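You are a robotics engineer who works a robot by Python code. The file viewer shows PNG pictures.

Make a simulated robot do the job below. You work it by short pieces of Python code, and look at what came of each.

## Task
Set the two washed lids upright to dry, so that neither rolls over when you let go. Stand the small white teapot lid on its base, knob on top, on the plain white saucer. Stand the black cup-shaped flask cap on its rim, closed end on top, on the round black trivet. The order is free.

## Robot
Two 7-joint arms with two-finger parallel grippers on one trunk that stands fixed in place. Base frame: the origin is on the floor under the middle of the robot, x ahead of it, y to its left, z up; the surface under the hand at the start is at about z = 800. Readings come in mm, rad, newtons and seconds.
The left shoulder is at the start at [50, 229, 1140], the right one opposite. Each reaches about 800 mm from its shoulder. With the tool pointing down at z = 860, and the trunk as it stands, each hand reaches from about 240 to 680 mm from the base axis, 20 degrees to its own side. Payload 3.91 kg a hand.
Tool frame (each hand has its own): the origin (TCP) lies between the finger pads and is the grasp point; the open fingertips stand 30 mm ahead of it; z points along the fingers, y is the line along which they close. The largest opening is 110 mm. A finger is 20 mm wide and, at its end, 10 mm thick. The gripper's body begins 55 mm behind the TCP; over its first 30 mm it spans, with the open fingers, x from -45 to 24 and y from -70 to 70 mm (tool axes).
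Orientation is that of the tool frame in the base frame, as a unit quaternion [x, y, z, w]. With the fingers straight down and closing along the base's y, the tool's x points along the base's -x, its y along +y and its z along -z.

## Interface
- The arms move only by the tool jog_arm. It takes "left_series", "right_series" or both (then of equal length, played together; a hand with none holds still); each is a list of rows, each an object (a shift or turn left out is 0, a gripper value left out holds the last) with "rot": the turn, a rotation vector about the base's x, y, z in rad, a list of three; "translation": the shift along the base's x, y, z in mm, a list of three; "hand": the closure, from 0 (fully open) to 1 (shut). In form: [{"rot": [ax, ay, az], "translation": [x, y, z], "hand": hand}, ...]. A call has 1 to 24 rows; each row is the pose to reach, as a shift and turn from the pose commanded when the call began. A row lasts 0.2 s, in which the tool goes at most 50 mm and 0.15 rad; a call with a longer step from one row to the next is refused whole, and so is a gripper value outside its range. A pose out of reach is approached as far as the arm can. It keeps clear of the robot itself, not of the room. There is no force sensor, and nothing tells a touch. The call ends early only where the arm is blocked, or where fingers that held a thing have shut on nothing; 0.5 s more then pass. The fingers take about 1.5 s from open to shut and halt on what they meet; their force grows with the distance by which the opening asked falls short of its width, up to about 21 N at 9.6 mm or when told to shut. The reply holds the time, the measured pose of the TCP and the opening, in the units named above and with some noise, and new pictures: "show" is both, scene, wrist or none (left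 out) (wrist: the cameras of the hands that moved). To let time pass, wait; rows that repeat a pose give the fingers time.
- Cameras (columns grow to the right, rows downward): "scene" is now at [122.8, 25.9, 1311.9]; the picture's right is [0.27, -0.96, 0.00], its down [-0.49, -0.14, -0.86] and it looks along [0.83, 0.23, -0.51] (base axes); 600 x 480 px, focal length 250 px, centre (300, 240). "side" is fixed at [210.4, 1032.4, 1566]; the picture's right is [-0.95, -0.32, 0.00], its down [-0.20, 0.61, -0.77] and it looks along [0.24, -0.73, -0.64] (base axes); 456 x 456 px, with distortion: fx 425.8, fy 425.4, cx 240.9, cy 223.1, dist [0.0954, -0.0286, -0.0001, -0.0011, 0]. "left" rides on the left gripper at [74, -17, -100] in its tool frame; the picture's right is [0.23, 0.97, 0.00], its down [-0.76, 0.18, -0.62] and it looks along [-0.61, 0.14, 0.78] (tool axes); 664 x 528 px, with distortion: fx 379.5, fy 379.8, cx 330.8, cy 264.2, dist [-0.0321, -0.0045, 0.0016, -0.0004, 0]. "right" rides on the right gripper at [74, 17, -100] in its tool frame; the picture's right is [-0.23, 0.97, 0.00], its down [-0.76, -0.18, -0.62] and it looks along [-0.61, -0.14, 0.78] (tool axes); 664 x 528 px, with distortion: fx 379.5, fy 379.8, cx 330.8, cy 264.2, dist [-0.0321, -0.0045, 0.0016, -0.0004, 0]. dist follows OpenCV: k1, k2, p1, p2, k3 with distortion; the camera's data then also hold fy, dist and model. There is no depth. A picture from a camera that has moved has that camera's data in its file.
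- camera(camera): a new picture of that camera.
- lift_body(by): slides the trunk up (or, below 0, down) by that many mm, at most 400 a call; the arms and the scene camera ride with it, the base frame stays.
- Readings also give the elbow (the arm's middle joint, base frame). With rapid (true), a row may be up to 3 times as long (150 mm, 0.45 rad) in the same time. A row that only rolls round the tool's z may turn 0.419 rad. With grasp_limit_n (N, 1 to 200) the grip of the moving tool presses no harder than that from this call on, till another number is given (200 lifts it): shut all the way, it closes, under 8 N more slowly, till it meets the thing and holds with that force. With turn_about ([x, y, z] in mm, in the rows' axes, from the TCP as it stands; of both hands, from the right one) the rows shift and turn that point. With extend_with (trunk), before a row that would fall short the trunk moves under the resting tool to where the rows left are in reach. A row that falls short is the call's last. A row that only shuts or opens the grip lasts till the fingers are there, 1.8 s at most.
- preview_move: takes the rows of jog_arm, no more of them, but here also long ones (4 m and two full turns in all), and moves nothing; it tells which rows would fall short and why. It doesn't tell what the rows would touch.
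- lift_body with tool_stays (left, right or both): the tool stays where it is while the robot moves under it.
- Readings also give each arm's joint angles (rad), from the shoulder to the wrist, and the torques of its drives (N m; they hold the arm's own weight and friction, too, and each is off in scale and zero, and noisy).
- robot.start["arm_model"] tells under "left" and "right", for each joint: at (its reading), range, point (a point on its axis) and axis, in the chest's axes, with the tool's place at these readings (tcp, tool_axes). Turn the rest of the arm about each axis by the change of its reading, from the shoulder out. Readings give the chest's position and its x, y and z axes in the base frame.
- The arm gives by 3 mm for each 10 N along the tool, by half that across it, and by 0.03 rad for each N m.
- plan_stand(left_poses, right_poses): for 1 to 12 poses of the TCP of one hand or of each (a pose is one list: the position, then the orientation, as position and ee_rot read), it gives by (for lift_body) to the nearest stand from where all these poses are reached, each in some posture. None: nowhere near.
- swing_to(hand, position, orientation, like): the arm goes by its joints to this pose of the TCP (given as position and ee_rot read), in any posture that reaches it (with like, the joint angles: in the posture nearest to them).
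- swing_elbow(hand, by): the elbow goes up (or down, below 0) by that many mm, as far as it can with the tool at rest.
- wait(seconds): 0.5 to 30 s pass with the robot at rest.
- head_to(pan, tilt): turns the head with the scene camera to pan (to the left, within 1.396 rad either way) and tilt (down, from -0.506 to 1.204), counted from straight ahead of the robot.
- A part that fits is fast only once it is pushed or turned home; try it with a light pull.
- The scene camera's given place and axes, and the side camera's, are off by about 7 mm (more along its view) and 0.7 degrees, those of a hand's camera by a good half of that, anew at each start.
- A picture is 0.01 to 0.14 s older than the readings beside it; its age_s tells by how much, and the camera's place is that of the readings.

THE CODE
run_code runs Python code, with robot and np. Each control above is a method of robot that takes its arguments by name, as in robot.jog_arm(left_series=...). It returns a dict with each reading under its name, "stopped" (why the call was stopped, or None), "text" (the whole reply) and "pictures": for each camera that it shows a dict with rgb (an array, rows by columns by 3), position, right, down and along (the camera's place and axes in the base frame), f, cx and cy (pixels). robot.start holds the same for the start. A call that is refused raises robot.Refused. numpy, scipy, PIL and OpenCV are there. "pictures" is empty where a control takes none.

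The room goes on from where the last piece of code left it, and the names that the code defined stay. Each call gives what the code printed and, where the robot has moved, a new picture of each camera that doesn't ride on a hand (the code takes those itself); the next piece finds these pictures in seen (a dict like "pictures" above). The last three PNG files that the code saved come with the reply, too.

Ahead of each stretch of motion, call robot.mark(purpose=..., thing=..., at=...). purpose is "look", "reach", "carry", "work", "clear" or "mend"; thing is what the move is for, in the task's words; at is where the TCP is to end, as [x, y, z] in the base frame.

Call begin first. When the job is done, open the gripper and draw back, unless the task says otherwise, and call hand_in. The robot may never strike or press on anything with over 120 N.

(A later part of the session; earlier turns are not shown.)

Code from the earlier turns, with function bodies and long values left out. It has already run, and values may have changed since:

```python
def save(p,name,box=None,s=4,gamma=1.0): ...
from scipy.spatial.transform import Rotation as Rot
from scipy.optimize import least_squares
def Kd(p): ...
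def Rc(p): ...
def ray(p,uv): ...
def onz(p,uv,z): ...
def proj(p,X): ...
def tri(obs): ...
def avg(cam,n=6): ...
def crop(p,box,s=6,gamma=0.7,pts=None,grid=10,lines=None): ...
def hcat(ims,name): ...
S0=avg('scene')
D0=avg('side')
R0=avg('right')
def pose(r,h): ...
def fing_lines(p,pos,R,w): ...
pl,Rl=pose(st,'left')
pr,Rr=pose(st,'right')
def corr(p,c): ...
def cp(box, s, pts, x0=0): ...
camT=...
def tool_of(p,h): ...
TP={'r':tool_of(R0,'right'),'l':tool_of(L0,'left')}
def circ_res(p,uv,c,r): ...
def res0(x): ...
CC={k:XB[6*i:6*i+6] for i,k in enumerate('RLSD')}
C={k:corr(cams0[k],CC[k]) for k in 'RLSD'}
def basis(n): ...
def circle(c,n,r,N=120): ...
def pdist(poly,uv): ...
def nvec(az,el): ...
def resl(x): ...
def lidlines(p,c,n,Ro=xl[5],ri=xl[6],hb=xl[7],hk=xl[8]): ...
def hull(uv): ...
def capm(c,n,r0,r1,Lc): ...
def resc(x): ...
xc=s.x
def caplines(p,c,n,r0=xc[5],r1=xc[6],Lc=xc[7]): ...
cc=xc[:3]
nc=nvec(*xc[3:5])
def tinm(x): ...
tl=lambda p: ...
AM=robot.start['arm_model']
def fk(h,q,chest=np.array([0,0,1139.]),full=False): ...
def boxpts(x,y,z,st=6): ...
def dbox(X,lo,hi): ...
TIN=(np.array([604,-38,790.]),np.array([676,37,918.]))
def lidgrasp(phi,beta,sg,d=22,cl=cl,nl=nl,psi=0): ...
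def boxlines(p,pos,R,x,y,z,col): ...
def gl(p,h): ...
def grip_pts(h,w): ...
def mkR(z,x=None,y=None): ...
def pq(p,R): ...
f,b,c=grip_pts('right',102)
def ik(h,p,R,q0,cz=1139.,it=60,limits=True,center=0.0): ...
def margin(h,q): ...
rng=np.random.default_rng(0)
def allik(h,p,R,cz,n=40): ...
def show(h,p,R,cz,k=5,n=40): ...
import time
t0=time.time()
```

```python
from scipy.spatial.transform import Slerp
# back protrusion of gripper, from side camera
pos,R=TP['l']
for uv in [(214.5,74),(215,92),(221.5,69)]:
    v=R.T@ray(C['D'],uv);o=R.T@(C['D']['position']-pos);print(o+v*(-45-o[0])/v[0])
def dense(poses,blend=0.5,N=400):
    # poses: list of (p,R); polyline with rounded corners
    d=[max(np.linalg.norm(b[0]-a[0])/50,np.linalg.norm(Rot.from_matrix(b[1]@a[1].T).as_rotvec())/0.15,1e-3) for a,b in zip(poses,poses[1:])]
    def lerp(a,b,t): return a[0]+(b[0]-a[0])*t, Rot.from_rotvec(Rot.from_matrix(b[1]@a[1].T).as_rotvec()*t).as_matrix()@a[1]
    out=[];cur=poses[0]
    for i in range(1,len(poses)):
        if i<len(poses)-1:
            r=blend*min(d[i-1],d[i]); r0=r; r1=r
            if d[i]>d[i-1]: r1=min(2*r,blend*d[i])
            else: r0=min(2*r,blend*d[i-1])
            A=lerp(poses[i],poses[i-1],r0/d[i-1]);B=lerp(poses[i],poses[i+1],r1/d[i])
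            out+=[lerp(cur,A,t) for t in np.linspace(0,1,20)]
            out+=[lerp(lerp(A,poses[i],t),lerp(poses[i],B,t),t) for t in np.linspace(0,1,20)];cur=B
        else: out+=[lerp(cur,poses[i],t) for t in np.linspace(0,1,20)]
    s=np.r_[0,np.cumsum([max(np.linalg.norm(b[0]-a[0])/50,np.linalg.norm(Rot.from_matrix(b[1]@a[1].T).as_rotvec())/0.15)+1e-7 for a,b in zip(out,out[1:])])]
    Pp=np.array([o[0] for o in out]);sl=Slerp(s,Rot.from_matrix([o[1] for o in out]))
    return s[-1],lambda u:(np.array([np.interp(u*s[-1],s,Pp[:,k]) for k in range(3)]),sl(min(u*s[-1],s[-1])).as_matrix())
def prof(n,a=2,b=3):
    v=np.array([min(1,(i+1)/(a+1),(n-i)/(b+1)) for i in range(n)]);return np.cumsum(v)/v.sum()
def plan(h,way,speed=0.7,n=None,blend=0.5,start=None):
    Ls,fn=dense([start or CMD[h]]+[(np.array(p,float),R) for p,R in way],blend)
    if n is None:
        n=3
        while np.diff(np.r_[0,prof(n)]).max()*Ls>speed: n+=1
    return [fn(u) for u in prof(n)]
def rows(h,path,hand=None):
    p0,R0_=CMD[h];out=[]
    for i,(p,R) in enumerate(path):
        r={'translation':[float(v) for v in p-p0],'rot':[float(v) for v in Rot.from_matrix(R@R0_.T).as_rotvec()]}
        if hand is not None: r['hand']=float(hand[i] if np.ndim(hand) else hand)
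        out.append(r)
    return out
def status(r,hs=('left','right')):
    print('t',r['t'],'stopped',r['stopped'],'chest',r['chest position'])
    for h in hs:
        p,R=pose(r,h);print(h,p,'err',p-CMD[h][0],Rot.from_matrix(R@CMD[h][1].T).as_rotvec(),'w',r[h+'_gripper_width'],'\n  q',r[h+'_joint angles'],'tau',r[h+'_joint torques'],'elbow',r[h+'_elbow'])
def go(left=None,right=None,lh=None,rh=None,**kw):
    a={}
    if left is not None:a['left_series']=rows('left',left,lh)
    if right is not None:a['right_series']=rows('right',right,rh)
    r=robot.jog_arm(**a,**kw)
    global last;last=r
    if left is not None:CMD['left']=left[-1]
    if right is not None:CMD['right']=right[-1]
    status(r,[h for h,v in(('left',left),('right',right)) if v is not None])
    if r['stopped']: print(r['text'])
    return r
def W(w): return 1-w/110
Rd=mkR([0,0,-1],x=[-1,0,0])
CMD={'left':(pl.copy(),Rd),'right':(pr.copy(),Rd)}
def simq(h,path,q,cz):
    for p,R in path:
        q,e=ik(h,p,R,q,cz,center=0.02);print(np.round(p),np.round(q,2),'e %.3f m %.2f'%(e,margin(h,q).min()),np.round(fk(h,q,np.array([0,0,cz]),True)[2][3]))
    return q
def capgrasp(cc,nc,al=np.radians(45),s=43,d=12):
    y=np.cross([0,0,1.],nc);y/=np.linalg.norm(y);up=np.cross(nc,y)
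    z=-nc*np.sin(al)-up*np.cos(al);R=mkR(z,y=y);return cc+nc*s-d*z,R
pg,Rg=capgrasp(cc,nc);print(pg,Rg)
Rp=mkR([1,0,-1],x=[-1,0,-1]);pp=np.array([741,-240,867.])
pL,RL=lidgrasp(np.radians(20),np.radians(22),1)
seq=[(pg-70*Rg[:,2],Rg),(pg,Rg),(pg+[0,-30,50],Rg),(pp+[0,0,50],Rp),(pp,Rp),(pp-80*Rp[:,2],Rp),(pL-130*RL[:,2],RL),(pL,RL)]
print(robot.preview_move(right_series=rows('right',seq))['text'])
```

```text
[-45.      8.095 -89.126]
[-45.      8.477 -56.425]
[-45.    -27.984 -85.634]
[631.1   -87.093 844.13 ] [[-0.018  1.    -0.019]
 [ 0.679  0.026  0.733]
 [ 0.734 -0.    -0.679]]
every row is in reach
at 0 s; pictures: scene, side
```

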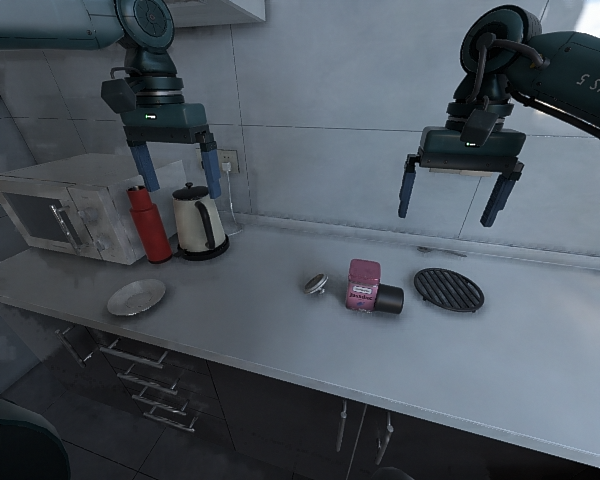

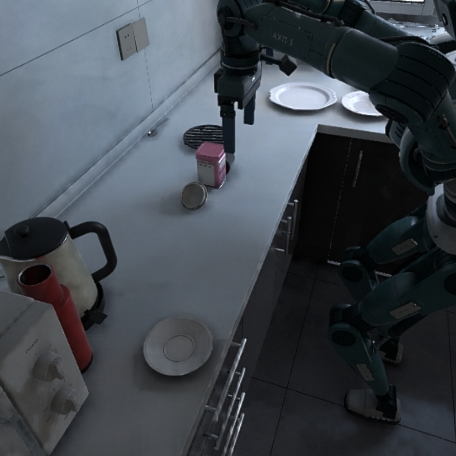

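```python
robot.mark(purpose='reach',thing='black flask cap',at=[float(v) for v in pg])
r=robot.lift_body(by=-110)
for h in CMD: CMD[h]=(CMD[h][0]+[0,0,-110],CMD[h][1])
status(r)
path=plan('right',[(pg-75*Rg[:,2],Rg)],speed=0.8);print(len(path))
print(robot.preview_move(right_series=rows('right',path))['text'])
r=go(right=path,rh=W(100))
R1=avg('right');S1=avg('scene');L1=avg('left');D1=avg('side')
c1=corr(R1,CC['R'])
crop(R1,(0,0,664,400),2,0.7,grid=50,lines=caplines(c1,cc,nc)+tl(c1)).save('a.png')
hcat([crop(S1,(280,130,520,300),4,0.7,grid=20,lines=caplines(corr(S1,CC['S']),cc,nc)),crop(L1,(0,0,300,300),2,grid=50)],'b.png')
```

```text
t 1.9 stopped None chest [0.0, 0.8, 1029.7]
left [ 443.3  318.  1077. ] err [-2.   0.4  1.2] [ 0.    -0.004  0.   ] w 109.8 
  q [-0.466, 2.381, 0.693, 1.529, 2.272, -1.644, 0.449] tau [8.5, 5.65, 5.01, -2.14, -0.05, 0.23, 0.08] elbow [171.1, 434.7, 1231.1]
right [ 513.3  -97.4 1048.2] err [-1.2 -0.1  0.5] [ 0.     0.    -0.002] w 109.9 
  q [1.878, 0.33, -1.37, 1.211, -1.391, 1.948, -2.197] tau [14.39, 0.1, 5.17, -0.19, 0.05, -0.1, 0.11] elbow [337.0, -311.4, 1123.9]
17
every row is in reach
t 5.7 stopped None chest [0.1, 0.9, 1029.7]
right [ 631.5 -143.6  894.7] err [-1.022 -1.496 -0.388] [ 0.003  0.002 -0.002] w 99.7 
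  q [1.491, 0.426, -1.363, 0.695, -0.948, 1.44, -1.372] tau [17.44, -0.09, 4.81, 1.6, 0.67, -0.21, 0.08] elbow [336.9, -339.8, 1012.8]
at 6 s; pictures: scene, side, a.png, b.png
```

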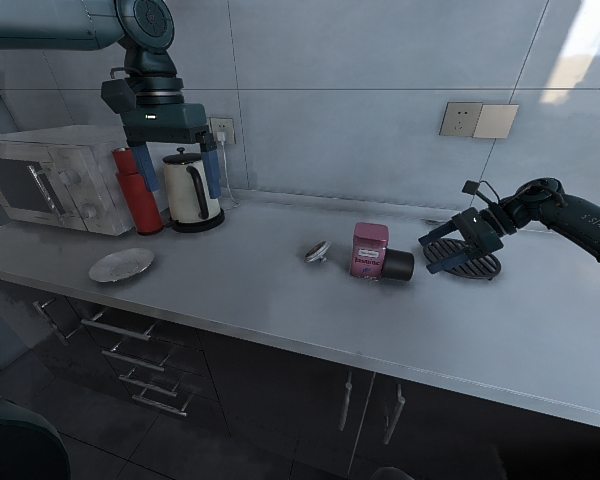

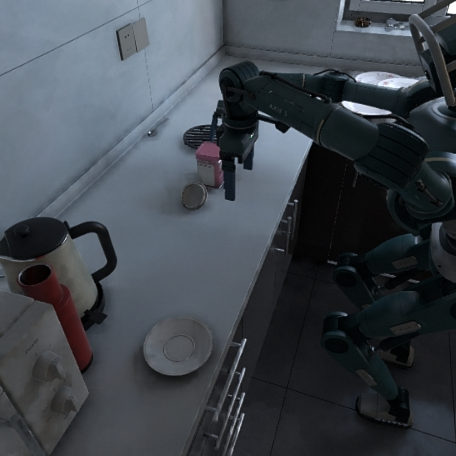

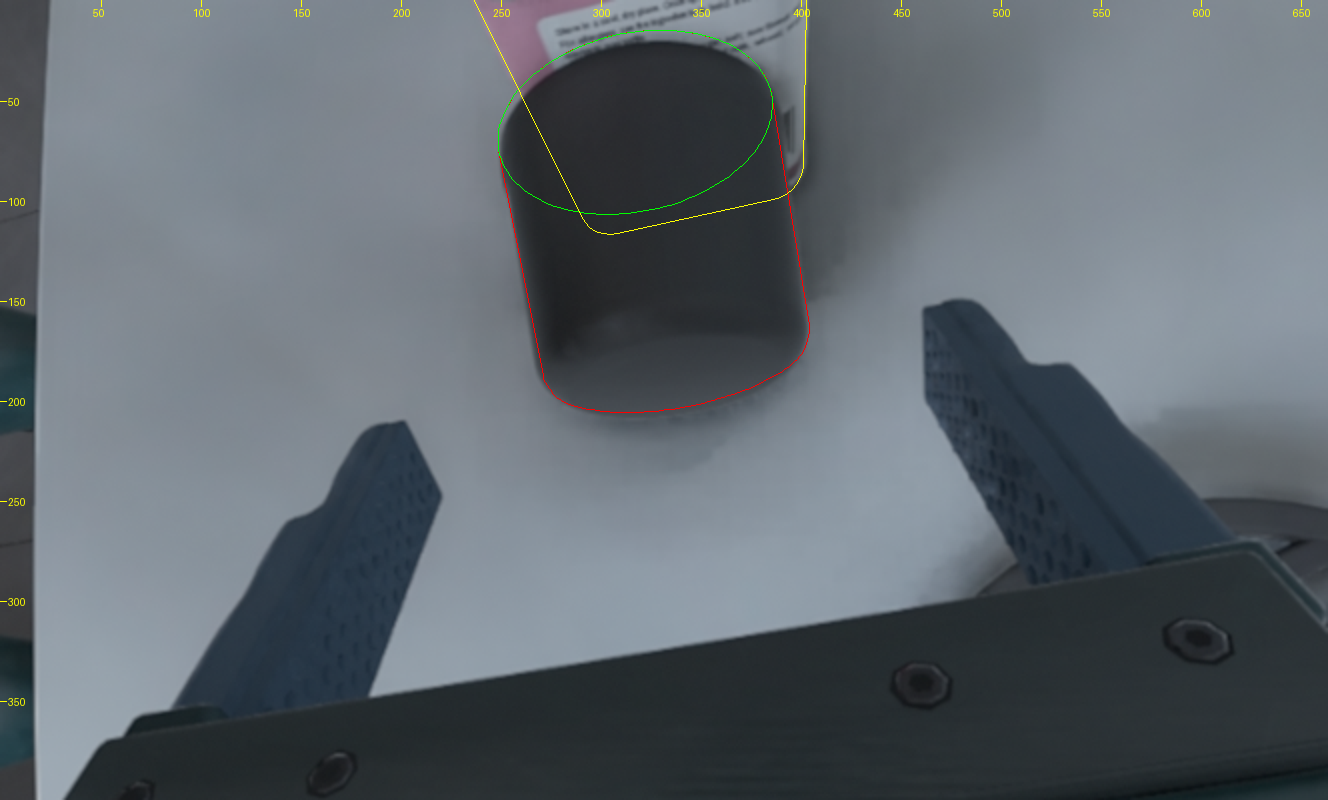

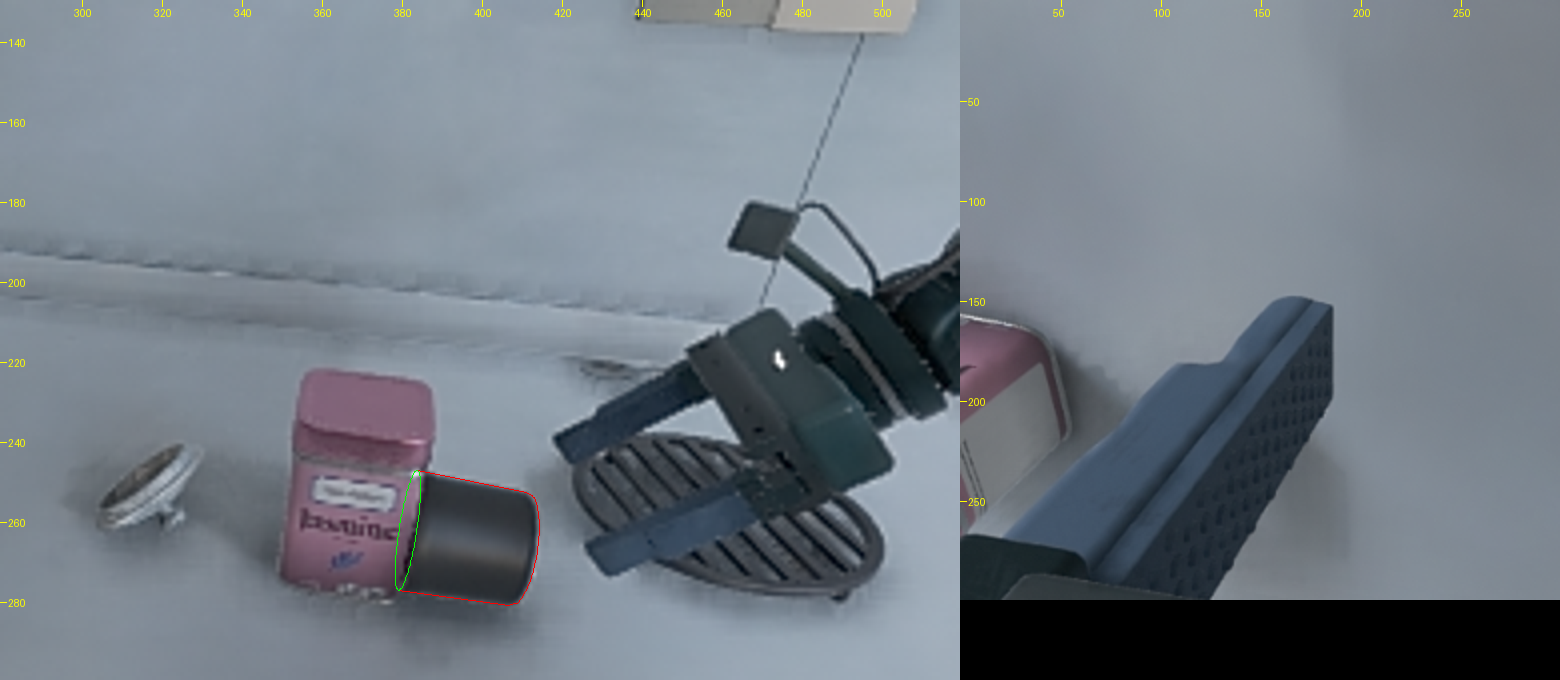

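```python
from scipy.ndimage import map_coordinates, gaussian_filter
def resample(poly,n):
    s=np.r_[0,np.cumsum(np.linalg.norm(np.diff(poly,axis=0),axis=1))];t=np.linspace(0,s[-1],n,endpoint=False)
    f_=lambda t:np.c_[np.interp(t%s[-1],s,poly[:,0]),np.interp(t%s[-1],s,poly[:,1])]
    p=f_(t);d=f_(t+1)-f_(t-1);d/=np.linalg.norm(d,axis=1,keepdims=True);nn=np.c_[d[:,1],-d[:,0]]
    if ((p-p.mean(0))*nn).sum()<0: nn=-nn
    return p,nn
def edges(pic,poly,n=60,w=5,sign=0,thr=2.0):
    g=gaussian_filter(pic['rgb'].mean(2),0.7);p,nn=resample(poly,n);o=np.arange(-w,w+.01,.25);out=[]
    for a,b_ in zip(p,nn):
        q=a+o[:,None]*b_
        if q.min()<1 or q[:,0].max()>g.shape[1]-2 or q[:,1].max()>g.shape[0]-2: continue
        v=np.gradient(map_coordinates(g,[q[:,1],q[:,0]],order=3,prefilter=False),.25);v=np.abs(v) if sign==0 else v*sign
        k=v.argmax()
        if v[k]>thr and 0<k<len(o)-1: out.append(q[k])
    return np.array(out)
s1=corr(S1,CC['S'])
E=[(c1,edges(R1,hull(proj(c1,capm(cc,nc,*xc[5:8]))),80,8,1)),(s1,edges(S1,hull(proj(s1,capm(cc,nc,*xc[5:8]))),30,2,1,8))]
E[1]=(s1,E[1][1][E[1][1][:,0]>389])
def resc2(x):
    c=x[:3];n=nvec(x[3],x[4])
    return np.concatenate([pdist(hull(proj(p,capm(c,n,*x[5:8]))),e) for p,e in E]+[resc(x)*0.7])
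s=least_squares(resc2,xc,x_scale=[1,1,1,.02,.02,1,1,1],loss='soft_l1');xc2=s.x
print(xc2,np.degrees(xc2[3:5]),np.round(s.fun,1))
cc2=xc2[:3];nc2=nvec(*xc2[3:5])
crop(R1,(220,0,440,230),4,0.6,grid=20,pts=E[0][1],lines=caplines(c1,cc2,nc2,*xc2[5:8])).save('a.png')
print(capgrasp(cc2,nc2,s=40))
```

```text
[630.621 -38.34  836.071  -1.578   0.007  36.72   33.232  63.783] [-90.439   0.391] [ 1.2  0.6 -0.1 -0.3 -0.2 -0.2  0.3  0.2  0.1  0.4 -0.1  0.   0.1  0.3
  0.3  0.3  0.3  0.2 -0.3 -1.  -0.8 -0.2  0.3  0.5  0.3  0.2 -0.   0.2
  0.2 -0.1 -0.1 -0.2 -0.2 -0.2  0.   1.8  1.2  0.5  0.2  0.  -0.  -0.5
 -0.5 -0.6 -0.5 -0.9 -1.   2.3  7.7  7.3 -0.1  2.2 -0.7 -0.7 -0.6 -0.7
 -0.3  4.  -0.  -0.1  0.1  0.4  0.  -0.2  0.1  4.2 -0.1  6.   0.1 -1.3
 -0.9 -0.5 -0.4 -0.6 -0.5 -0.4 -0.   0.9 -0.6 -0.7 -0.4 -0.3 -0.3 -0.4
 -0.3 -0.5 -0.2 -0.5 -0.6 -0.9 -0.8 -0.2 -0.3 -0.3 -0.3 -0.1 -0.8 -0.4
 -0.4 -0.6  0.2  0.6  0.4  0.3  0.1 -0.3 -0.   0.1  0.  -0.3 -0.   0.
 -0.1 -0.3 -0.5  0.2  0.2  0.2 -0.2 -0.5 -0.8 -1.  -0.5 -0.1  0.2  0.4
  0.1  0.7  0.3  0.  -0.6 -0.9 -0.3 -0.3  0.2  4.3]
(array([630.25 , -86.765, 844.888]), array([[ 0.005,  1.   ,  0.005],
       [ 0.712, -0.008,  0.702],
       [ 0.702,  0.   , -0.712]]))
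at 6 s; pictures: a.png
```

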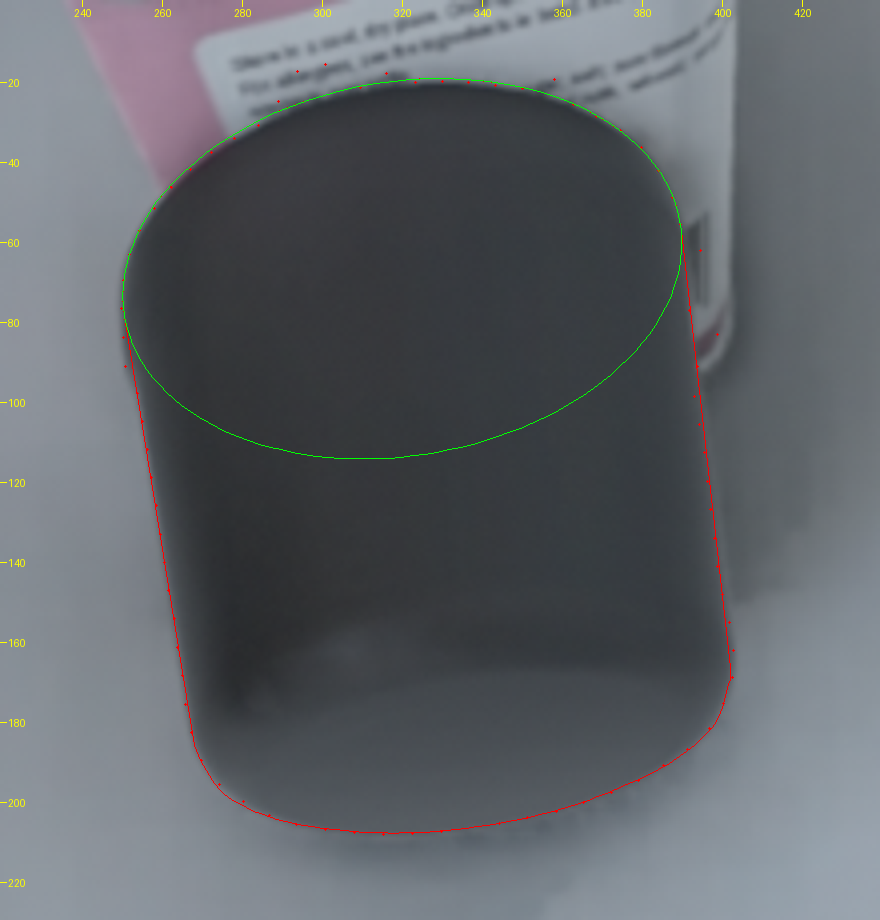

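```python
nc3=nvec(np.radians(-90.2),np.radians(-1))
pg,Rg=capgrasp(cc2,nc3,s=41);pg=pg+[0.6,0.5,0]
f,b,c=grip_pts('right',100);print(dbox(f@Rg.T+pg,*TIN),dbox(b@Rg.T+pg,*TIN),dbox(c@Rg.T+pg,*TIN),(np.r_[f,b]@Rg.T+pg)[:,2].min())
path=plan('right',[(pg,Rg)],speed=0.4);n=len(path)
r=go(right=path+[path[-1]],rh=list(np.linspace(W(100),W(90),n))+[1.0])
R2=avg('right');S2=avg('scene')
c2=corr(R2,CC['R'])
hcat([crop(R2,(100,50,600,400),1.6,0.6,grid=50,lines=caplines(c2,cc2,nc2,*xc2[5:8])),crop(S2,(330,190,480,300),5,0.7,grid=20,lines=caplines(corr(S2,CC['S']),cc2,nc2,*xc2[5:8]))],'a.png')
```

```text
21.732065721896014 71.32446429314066 72.6811054616087 815.6586492792368
t 8.4 stopped None chest [0.1, 0.8, 1029.8]
right [630.5 -87.9 842.5] err [-0.547 -0.434 -1.192] [ 0.004  0.001 -0.002] w 73.2 
  q [1.41, 0.358, -1.388, 0.754, -0.993, 1.276, -1.312] tau [17.78, -0.62, 5.05, 1.44, 0.77, -0.19, 0.02] elbow [345.5, -319.4, 988.3]
at 8 s; pictures: scene, side, a.png
```

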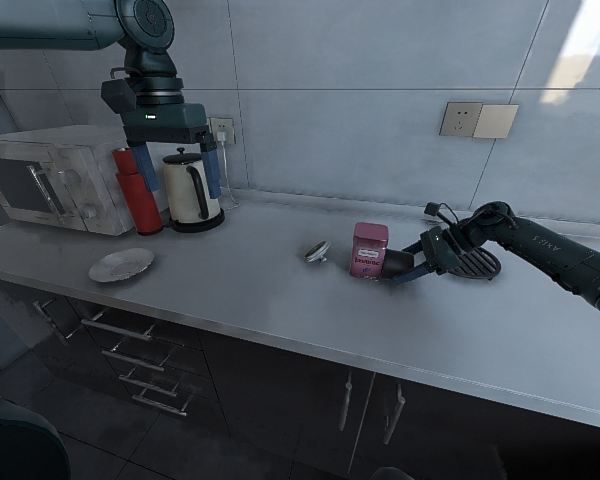

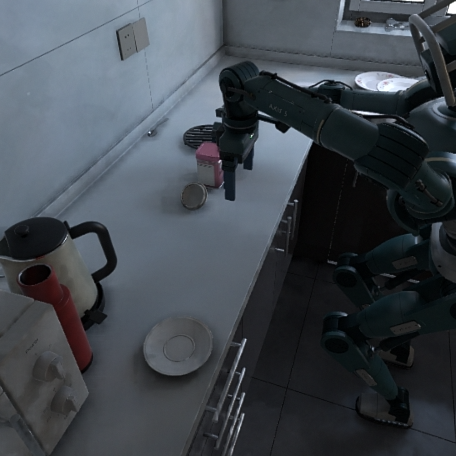

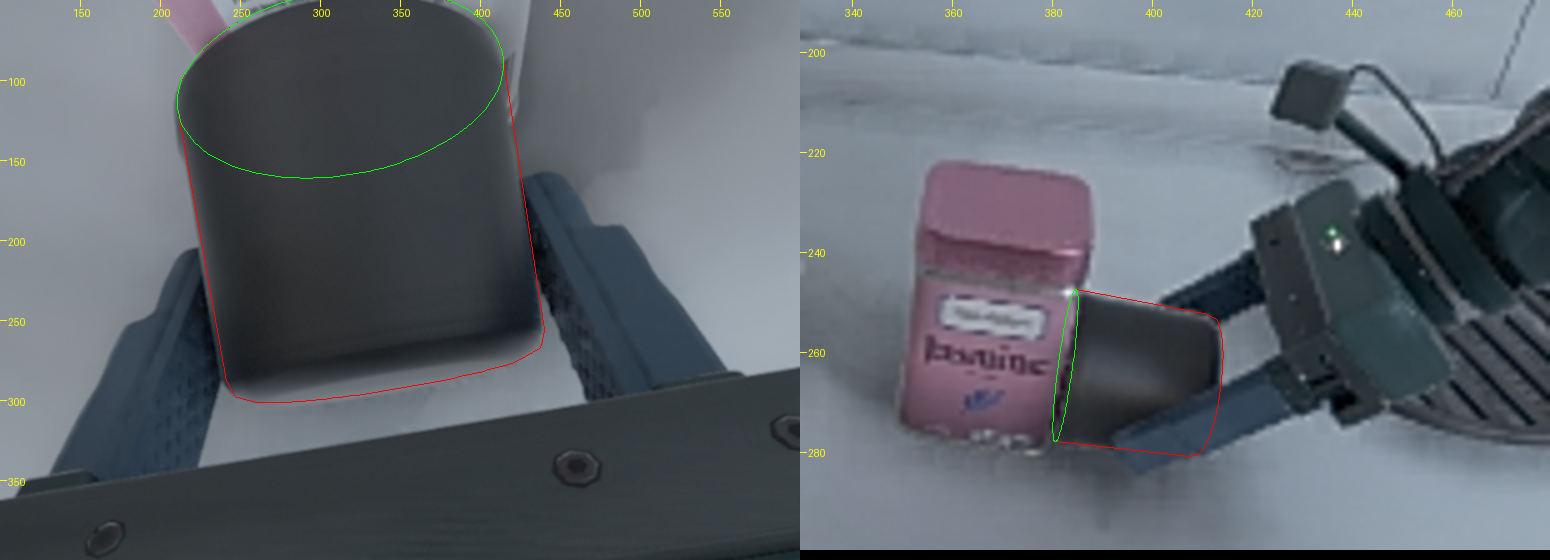

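```python
pm,Rm=tool_of(R2,'right')
ncT=Rm.T@nvec(np.radians(-90.2),0);ncT[1]=0;ncT/=np.linalg.norm(ncT);ccT=Rm.T@(cc2-pm);print(ncT,ccT)
def upright(nT,az):
    # tool orientation with tool-frame vector nT up, tool z heading az
    A=mkR(nT,x=[0,0,1]);B=mkR([0,0,1],x=[np.cos(az),np.sin(az),0]);return B@A.T
Rp=upright(ncT,np.radians(12));tv=np.array([748,-240,815.])
pp=tv-Rp@ccT;print(pp,Rp)
path=plan('right',[(pg+[0,-35,45],Rg),(pp+[0,0,30],Rp)],speed=0.8);print(len(path))
f,b,c=grip_pts('right',74);capT=capm(ccT,ncT,37,37,64)
for p,R in path:
    X=capT@R.T+p;G=np.r_[f,b,c]@R.T+p;print(np.round(p),'cap low %.0f tin %.0f | grip low %.0f tin %.0f'%(X[:,2].min(),dbox(X,*TIN),G[:,2].min(),dbox(G,*TIN)),'reach %.0f'%np.linalg.norm(p-190*R[:,2]-[50,-228,1029.7]))
print(robot.preview_move(right_series=rows('right',path+[(pp,Rp)]))['text'])
```

```text
[-0.691  0.    -0.723] [30.989  0.794 41.827]
[ 741.795 -242.13   866.647] [[-0.707 -0.208  0.676]
 [-0.15   0.978  0.144]
 [-0.691  0.    -0.723]]
22
[631. -96. 854.] cap low 810 tin 6 | grip low 826 tin 29 reach 582
[ 631. -112.  875.] cap low 831 tin 22 | grip low 847 tin 46 reach 582
[ 637. -129.  889.] cap low 842 tin 36 | grip low 856 tin 60 reach 587
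[ 643. -136.  890.] cap low 840 tin 40 | grip low 854 tin 65 reach 592
[ 649. -142.  890.] cap low 837 tin 45 | grip low 851 tin 69 reach 595
[ 655. -148.  890.] cap low 835 tin 50 | grip low 849 tin 74 reach 598
[ 661. -155.  891.] cap low 833 tin 55 | grip low 847 tin 79 reach 599
[ 667. -161.  891.] cap low 831 tin 61 | grip low 846 tin 84 reach 600
[ 673. -168.  892.] cap low 829 tin 68 | grip low 846 tin 89 reach 599
[ 679. -174.  892.] cap low 828 tin 74 | grip low 846 tin 95 reach 598
[ 685. -181.  893.] cap low 827 tin 82 | grip low 847 tin 101 reach 596
[ 691. -187.  893.] cap low 827 tin 90 | grip low 847 tin 106 reach 593
[ 697. -194.  893.] cap low 827 tin 99 | grip low 847 tin 113 reach 590
[ 703. -200.  894.] cap low 828 tin 108 | grip low 848 tin 118 reach 586
[ 709. -207.  894.] cap low 829 tin 117 | grip low 850 tin 122 reach 582
[ 715. -213.  895.] cap low 831 tin 127 | grip low 852 tin 126 reach 579
[ 721. -220.  895.] cap low 833 tin 138 | grip low 854 tin 131 reach 575
[ 727. -226.  896.] cap low 836 tin 149 | grip low 858 tin 138 reach 571
[ 733. -232.  896.] cap low 839 tin 160 | grip low 862 tin 145 reach 568
[ 737. -237.  896.] cap low 842 tin 169 | grip low 865 tin 152 reach 566
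[ 740. -241.  897.] cap low 844 tin 175 | grip low 867 tin 155 reach 565
[ 742. -242.  897.] cap low 845 tin 177 | grip low 868 tin 157 reach 565
every row is in reach
at 8 s; pictures: scene, side
```

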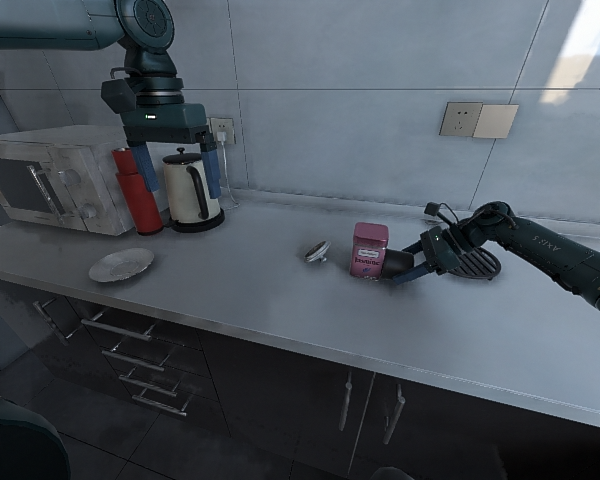

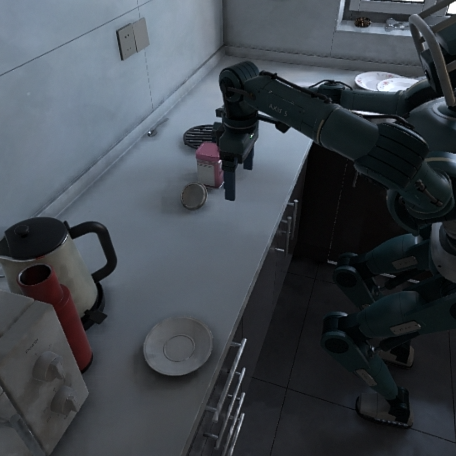

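```python
u=prof(len(path))
path2=[(p+np.array([-14,0,22])*np.sin(np.pi*t),R) for (p,R),t in zip(path,u)]
robot.mark(purpose='carry',thing='black flask cap',at=[float(v) for v in pp])
r=go(right=path2)
R3=avg('right');S3=avg('scene');D3=avg('side')
c3=corr(R3,CC['R']);s3=corr(S3,CC['S']);pm,Rm=tool_of(R3,'right')
tvl=lambda p:[(proj(p,circle(tv,np.array([0,0,1.]),88)),'yellow')]
crop(R3,(0,0,664,400),2,0.6,grid=50,lines=caplines(c3,pm+Rm@ccT,Rm@ncT,*xc2[5:8])+tvl(c3)).save('a.png')
crop(S3,(400,170,540,300),7,0.7,grid=20,lines=caplines(s3,pm+Rm@ccT,Rm@ncT,*xc2[5:8])+tvl(s3)).save('b.png')
```

```text
t 13.7 stopped None chest [0.1, 0.8, 1029.7]
right [ 740.  -242.3  896.3] err [-1.795 -0.17  -0.347] [ 0.001 -0.001 -0.002] w 73.2 
  q [1.593, 0.532, -1.607, 0.934, -1.723, 0.812, -2.876] tau [18.23, -0.65, 6.16, -0.66, -0.03, -0.59, 0.05] elbow [327.9, -369.2, 1034.2]
at 14 s; pictures: scene, side, a.png, b.png
```

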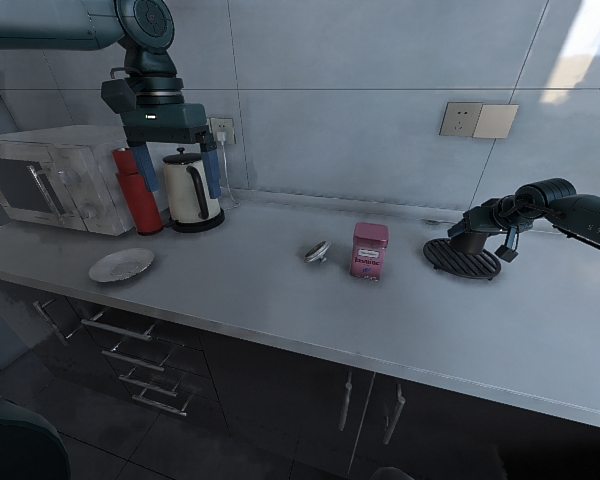

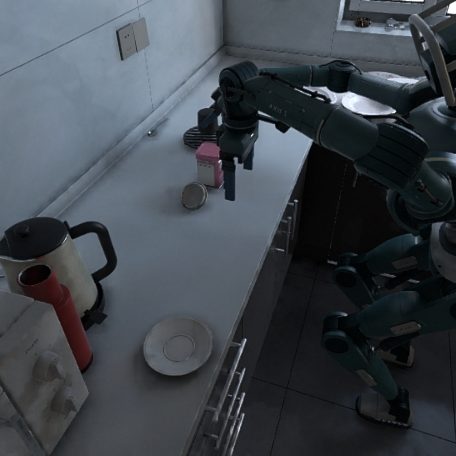

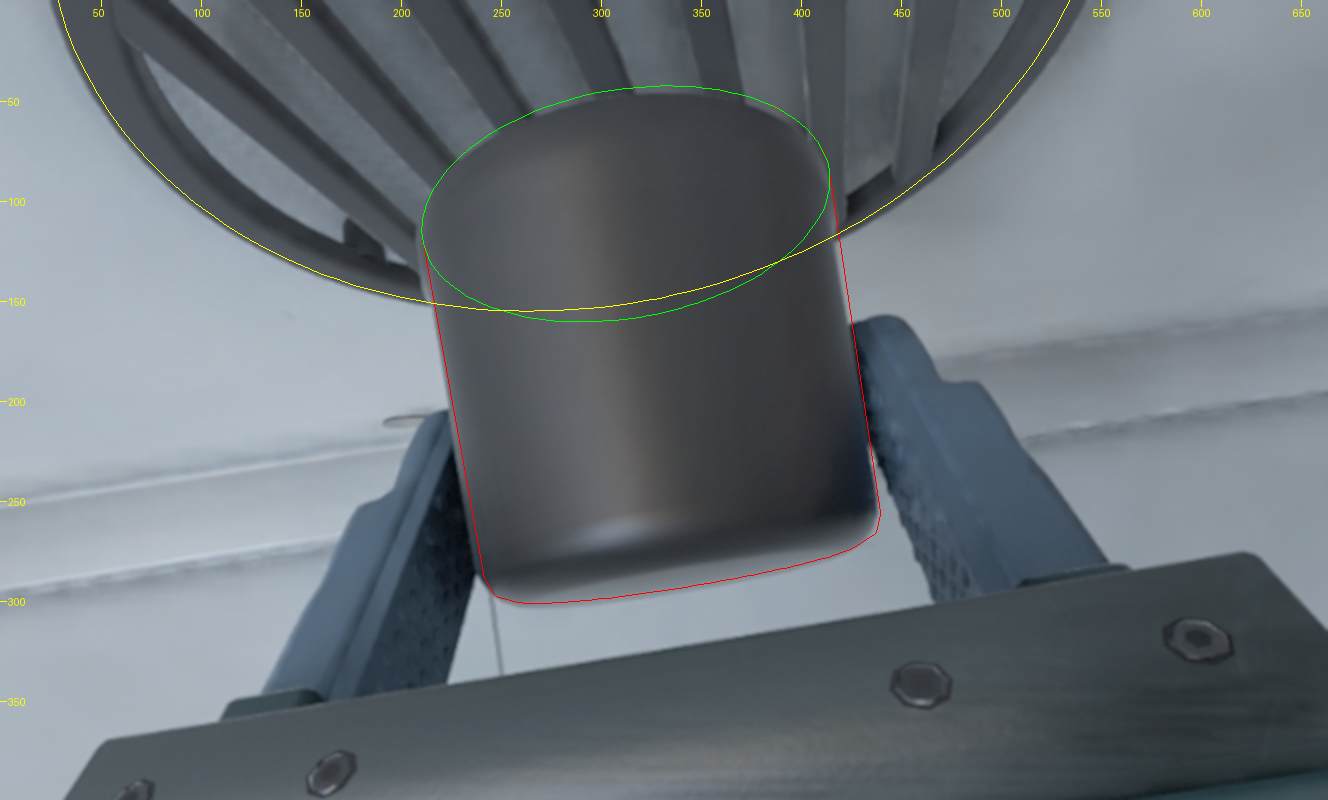

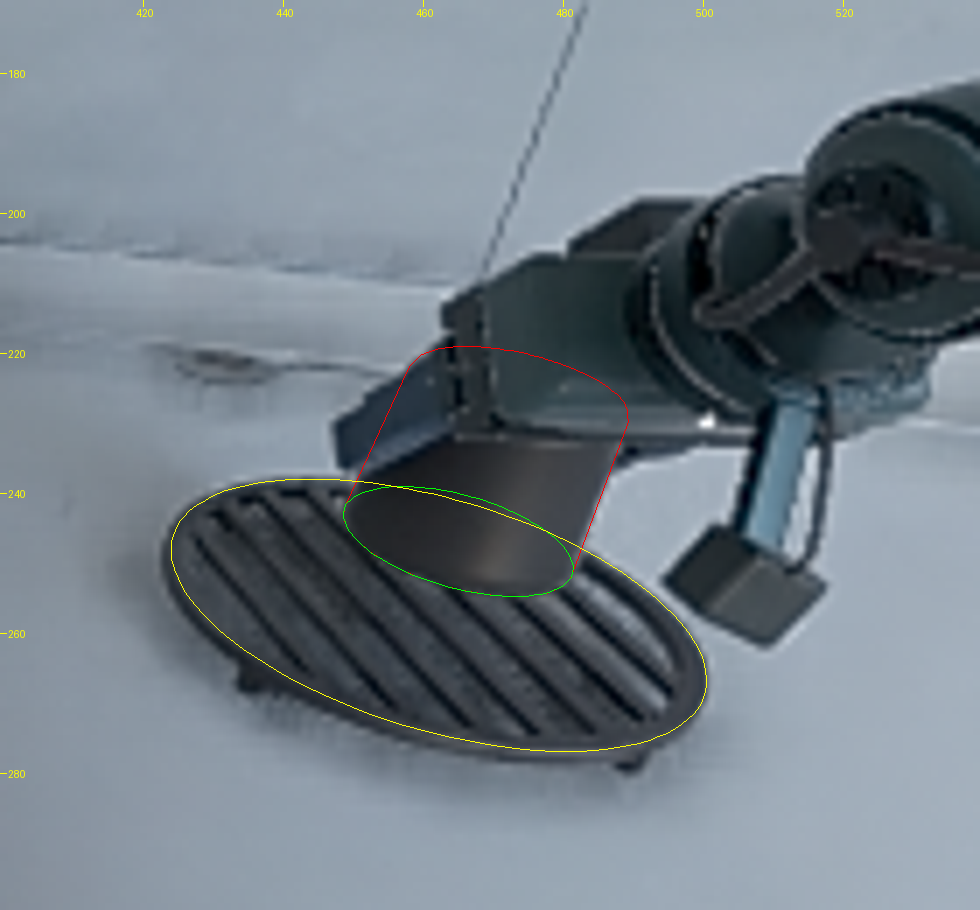

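```python
ez=np.array([0,0,1.])
def trm(x): return np.r_[circle(np.r_[x[:2],x[2]],ez,x[4]-0.7),circle(np.r_[x[:2],x[2]-0.7],ez,x[4]),circle(np.r_[x[:2],x[3]],ez,x[4])]
xt_=np.array([748,-240,815,809,89.])
ET=[]
for pic,p,w in [(R0,C['R'],3),(R3,c3,6),(S0,C['S'],2),(S1,s1,2),(R1,c1,6),(D0,C['D'],2)]:
    e=edges(pic,hull(proj(p,trm(xt_))),300 if pic is R3 or pic is R1 else 60,w,1,6)
    if pic is R3: e=e[(e[:,0]<205)|(e[:,0]>425)]
    if pic is R1: e=e[(e[:,0]>585)&(e[:,1]<262)]
    if pic is S1: e=e[(e[:,1]>266)&(e[:,0]>452)]
    if pic is D0: e=e[(e[:,0]<220)&((e[:,1]<138)|(e[:,0]<194))]
    print(len(e));ET.append((p,e))
s=least_squares(lambda x:np.concatenate([pdist(hull(proj(p,trm(x))),e) for p,e in ET if len(e)]),xt_,loss='soft_l1');xtv=s.x;print(xtv,np.round(s.fun,1))
# cap in hand
e=edges(R3,hull(proj(c3,capm(pm+Rm@ccT,Rm@ncT,*xc2[5:8]))),120,7,0,1.5)
def rs(x):
    return np.r_[pdist(hull(proj(c3,capm(x[:3],np.array([x[3],x[4],1])/np.linalg.norm([x[3],x[4],1]),*x[5:8]))),e),(x[5:8]-[36.8,33.4,63.8])/0.3]
s=least_squares(rs,np.r_[pm+Rm@ccT,0,0,xc2[5:8]],x_scale=[1,1,1,.02,.02,1,1,1],loss='soft_l1');print(s.x,pm+Rm@ccT,np.round(s.fun,1))
xx=s.x
crop(R3,(0,0,560,320),2.6,0.6,grid=50,pts=e,lines=[(proj(c3,circle(xtv[:3],ez,xtv[4])),'yellow')]).save('a.png')
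```

```text
57
70
59
17
15
12
[ 746.404 -239.026  817.17   810.147   88.971] [-0.4 -0.3 -0.1 -0.1 -0.2 -0.2  0.  -0.2 -0.3 -0.3 -0.3 -0.3 -0.3 -0.3
 -0.3  2.  -0.  -0.2 -0.2 -0.1 -0.1 -0.   0.   0.4  0.1 -0.1 -0.1 -0.1
 -0.  -0.3  0.   0.   0.1 -0.2  0.1  0.1  0.1  0.1  0.1  0.1 -0.1 -0.1
 -0.1 -0.1  0.2  0.2  0.2  0.2  0.1  0.1  0.1 -0.1  0.   0.   0.  -0.5
 -0.4  0.4  0.5  0.4  0.2  0.1  0.1  0.3  0.1 -0.   0.1 -0.1  0.   0.1
 -0.1 -0.3 -0.2 -0.3 -0.3 -0.2 -0.4 -0.3 -0.2 -0.2 -0.2 -0.2 -0.2 -0.2
 -0.2 -0.2 -0.1 -0.1 -0.1  0.2 -0.1  0.2 -0.  -0.1  0.2  0.2  0.   0.3
  0.3  0.3  0.3  0.3  0.4  0.1  0.2  0.2  0.2 -0.  -0.   0.3  0.   0.1
  0.1  0.1  0.1 -0.1 -0.1  0.2 -0.  -0.3 -0.2  0.  -0.2 -0.2 -0.4 -0.1
  0.1  0.1  0.3  0.  -0.  -0.  -0.3 -0.3 -0.  -0.3 -0.3 -0.3 -0.  -0.3
 -0.3 -0.3 -0.3 -0.5 -0.3 -0.3 -0.5 -0.5 -0.5 -0.5 -0.5 -0.5 -0.5 -0.2
 -0.2 -0.2 -0.2 -0.1 -0.   0.   0.  -0.   0.5  1.7  0.2 -0.1  0.2 -0.1
  0.2  0.2  0.2 -0.1  0.2  0.1 -0.1  0.1  0.1  0.1  0.1  0.4  0.1  0.1
  0.3  0.1  0.3  0.3 -0.3 -0.2 -0.2 -0.2  0.8  1.   0.3  0.3  0.   0.
  0.   0.   0.3  0.3 -0.  -0.  -0.   0.8  0.5  0.3  0.1  0.1  0.1  0.1
  0.2 -0.1 -0.1 -0.3 -0.3 -0.4 -0.4 -0.4  0.5  0.9  1.3  1.7 -1.3 -1.3
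 -1.3 -1.  -1.   0.   0.3  0. ]
[ 745.589 -241.537  845.562   -0.01     0.003   37.129   33.592   63.376] [ 744.851 -240.736  844.538] [-0.7  1.3  1.3  1.3  1.   0.7  0.9  0.6  0.6  0.6  0.3  0.3 -0.  -1.
 -1.1 -1.1 -1.4 -1.7 -1.7 -1.7 -2.   1.   1.4  2.2  0.6  0.5  0.6 -1.8
 -0.5  0.1  0.3 -0.3 -0.  -0.   0.1  0.1 -0.2 -0.1 -0.3 -0.2 -0.3  1.1
  2.9 -0.3 -0.2 -0.4 -0.4 -0.3 -1.   6.3 -0.2 -0.5 -0.5 -0.6  5.8  3.1
  0.5  0.3  8.4  7.3  1.5  2.2 -1.6 -1.4 -1.5 -1.2 -1.  -1.1 -0.4 -0.2
 -0.2 -0.3 -0.1  4.4  0.1  6.   5.2  2.2 -0.6  5.4 -0.2 -1.  -2.  -3.
 -1.5 -0.7 -0.1  0.3  0.2  0.4  0.5  0.5  0.2  0.1  0.3  0.5  0.2  0.2
  0.1  0.3  0.3  0.5  0.2  0.1  0.1  0.  -0.  -0.1 -0.4 -0.5 -1.1 -1.9
 -1.2  1.1  0.6 -1.4]
at 14 s; pictures: a.png
```

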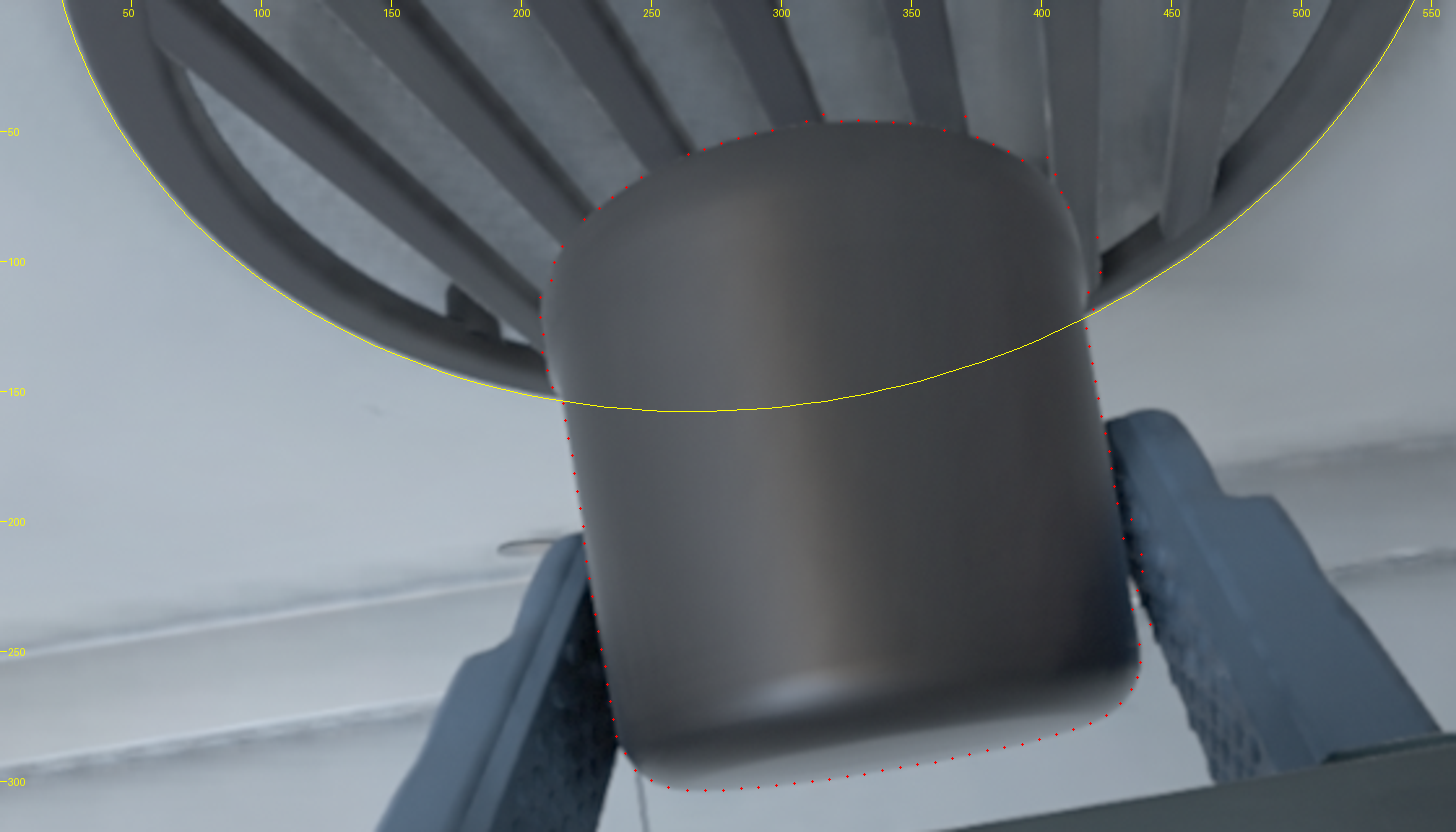

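```python
pp=CMD['right'][0]+[1,1.5,-29]
path=plan('right',[(pp,Rp)],n=6)
r=go(right=path)
R4=avg('right');S4=avg('scene')
c4=corr(R4,CC['R']);print(tool_of(R4,'right')[0])
e4=edges(R4,hull(proj(c3,capm(xx[:3],ez,*xx[5:8]))),120,7,0,1.5)
crop(R4,(0,0,664,400),2,0.6,grid=50,pts=e,lines=[(proj(c4,circle(xtv[:3],ez,xtv[4])),'yellow')]).save('a.png')
```

```text
t 15.3 stopped None chest [0.0, 0.8, 1029.7]
right [ 741.4 -241.1  868.3] err [-1.395 -0.47   0.653] [ 0.    -0.001 -0.   ] w 71.2 
  q [1.546, 0.52, -1.616, 0.918, -1.738, 0.766, -2.871] tau [15.86, -0.91, 4.74, 0.33, 0.02, -0.3, 0.0] elbow [331.0, -365.6, 1020.4]
[ 740.713 -240.658  868.818]
at 15 s; pictures: scene, side, a.png
```

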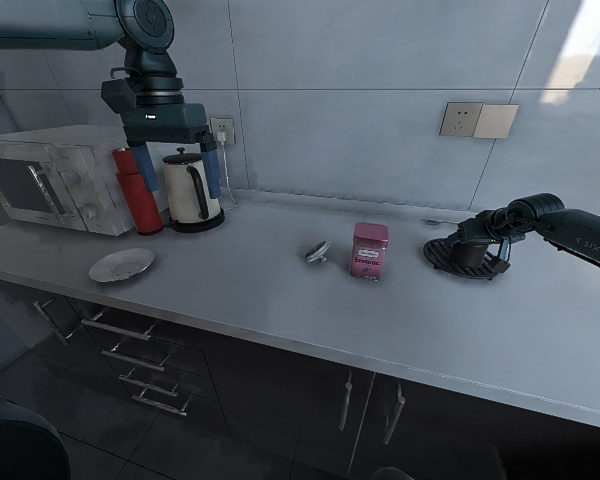

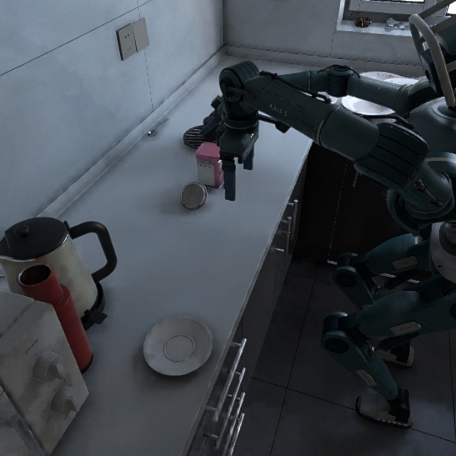

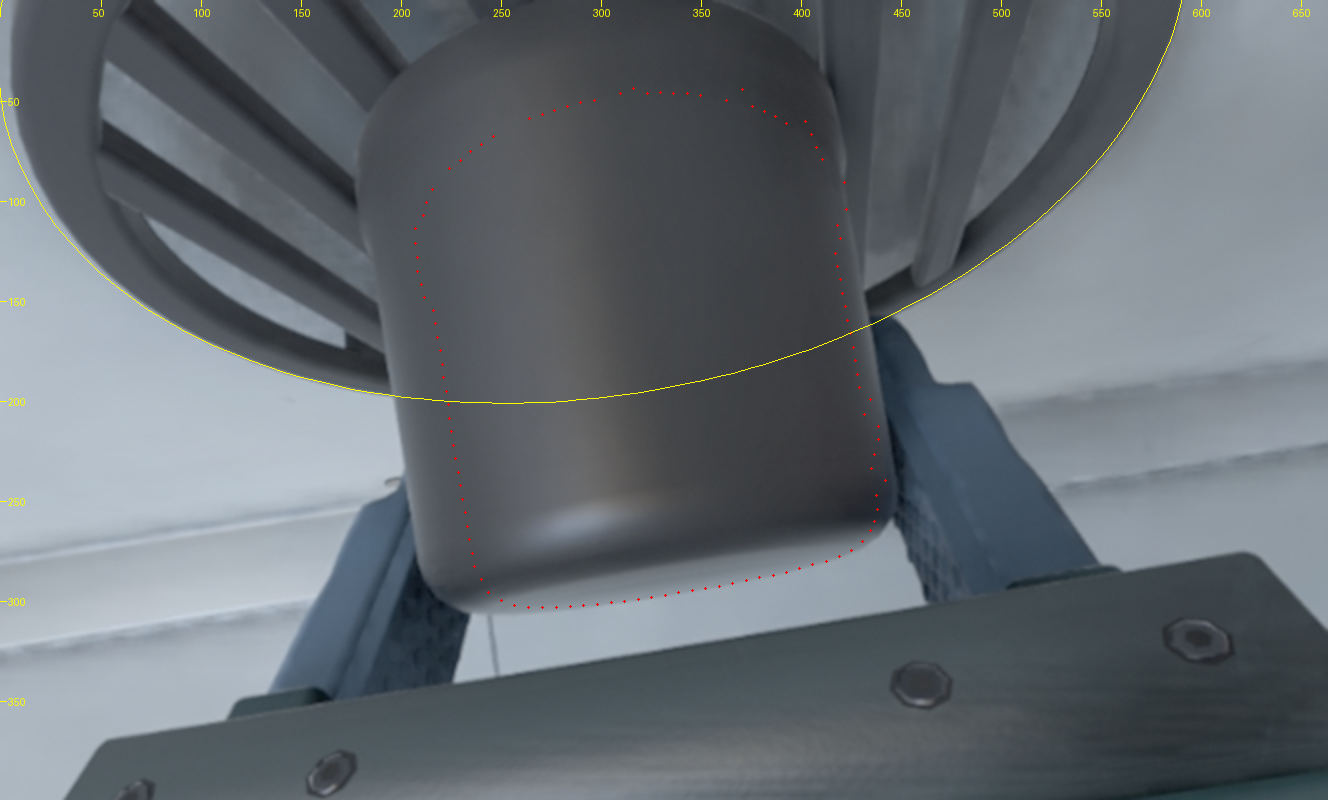

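```python
pts=cp((0,0),2,[(357,170),(372,105),(410,62),(470,25),(760,12),(815,62),(840,130),(858,260),(880,400),(895,490),(880,535),(800,567),(650,597),(520,613),(460,608),(425,575),(400,455),(375,310)])
def rs(x,e):
    return np.r_[pdist(hull(proj(c4,capm(x[:3],np.array([x[3],x[4],1])/np.linalg.norm([x[3],x[4],1]),*x[5:8]))),e),(x[5:8]-xx[5:8])/0.05]
s=least_squares(rs,np.r_[730,-240,817,0,0,xx[5:8]],args=(pts,),x_scale=[1,1,1,.02,.02,1,1,1],loss='soft_l1');x4=s.x;print(x4)
n4=np.array([x4[3],x4[4],1]);n4/=np.linalg.norm(n4)
e4=edges(R4,hull(proj(c4,capm(x4[:3],n4,*x4[5:8]))),120,4,0,1.5)
s=least_squares(rs,x4,args=(e4,),x_scale=[1,1,1,.02,.02,1,1,1],loss='soft_l1');x4=s.x;print(x4)
n4=np.array([x4[3],x4[4],1]);n4/=np.linalg.norm(n4)
pm4,Rm4=tool_of(R4,'right');print(Rm4.T@(x4[:3]-pm4),Rm.T@(xx[:3]-pm))
s4=corr(S4,CC['S'])
crop(R4,(0,0,664,400),2,0.5,grid=50,pts=e4,lines=caplines(c4,x4[:3],n4,*x4[5:8])).save('a.png')
crop(S4,(400,180,540,300),7,0.6,grid=20,lines=caplines(s4,x4[:3],n4,*x4[5:8])+[(proj(s4,circle(xtv[:3],ez,xtv[4])),'yellow')]).save('b.png')
```

```text
[ 728.969 -243.16   819.229   -0.009   -0.003   37.134   33.587   63.376]
[ 729.25  -243.149  819.503   -0.016    0.001   37.147   33.623   63.347]
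[42.525 -0.092 27.59 ] [29.877 -0.14  41.471]
at 15 s; pictures: a.png, b.png
```

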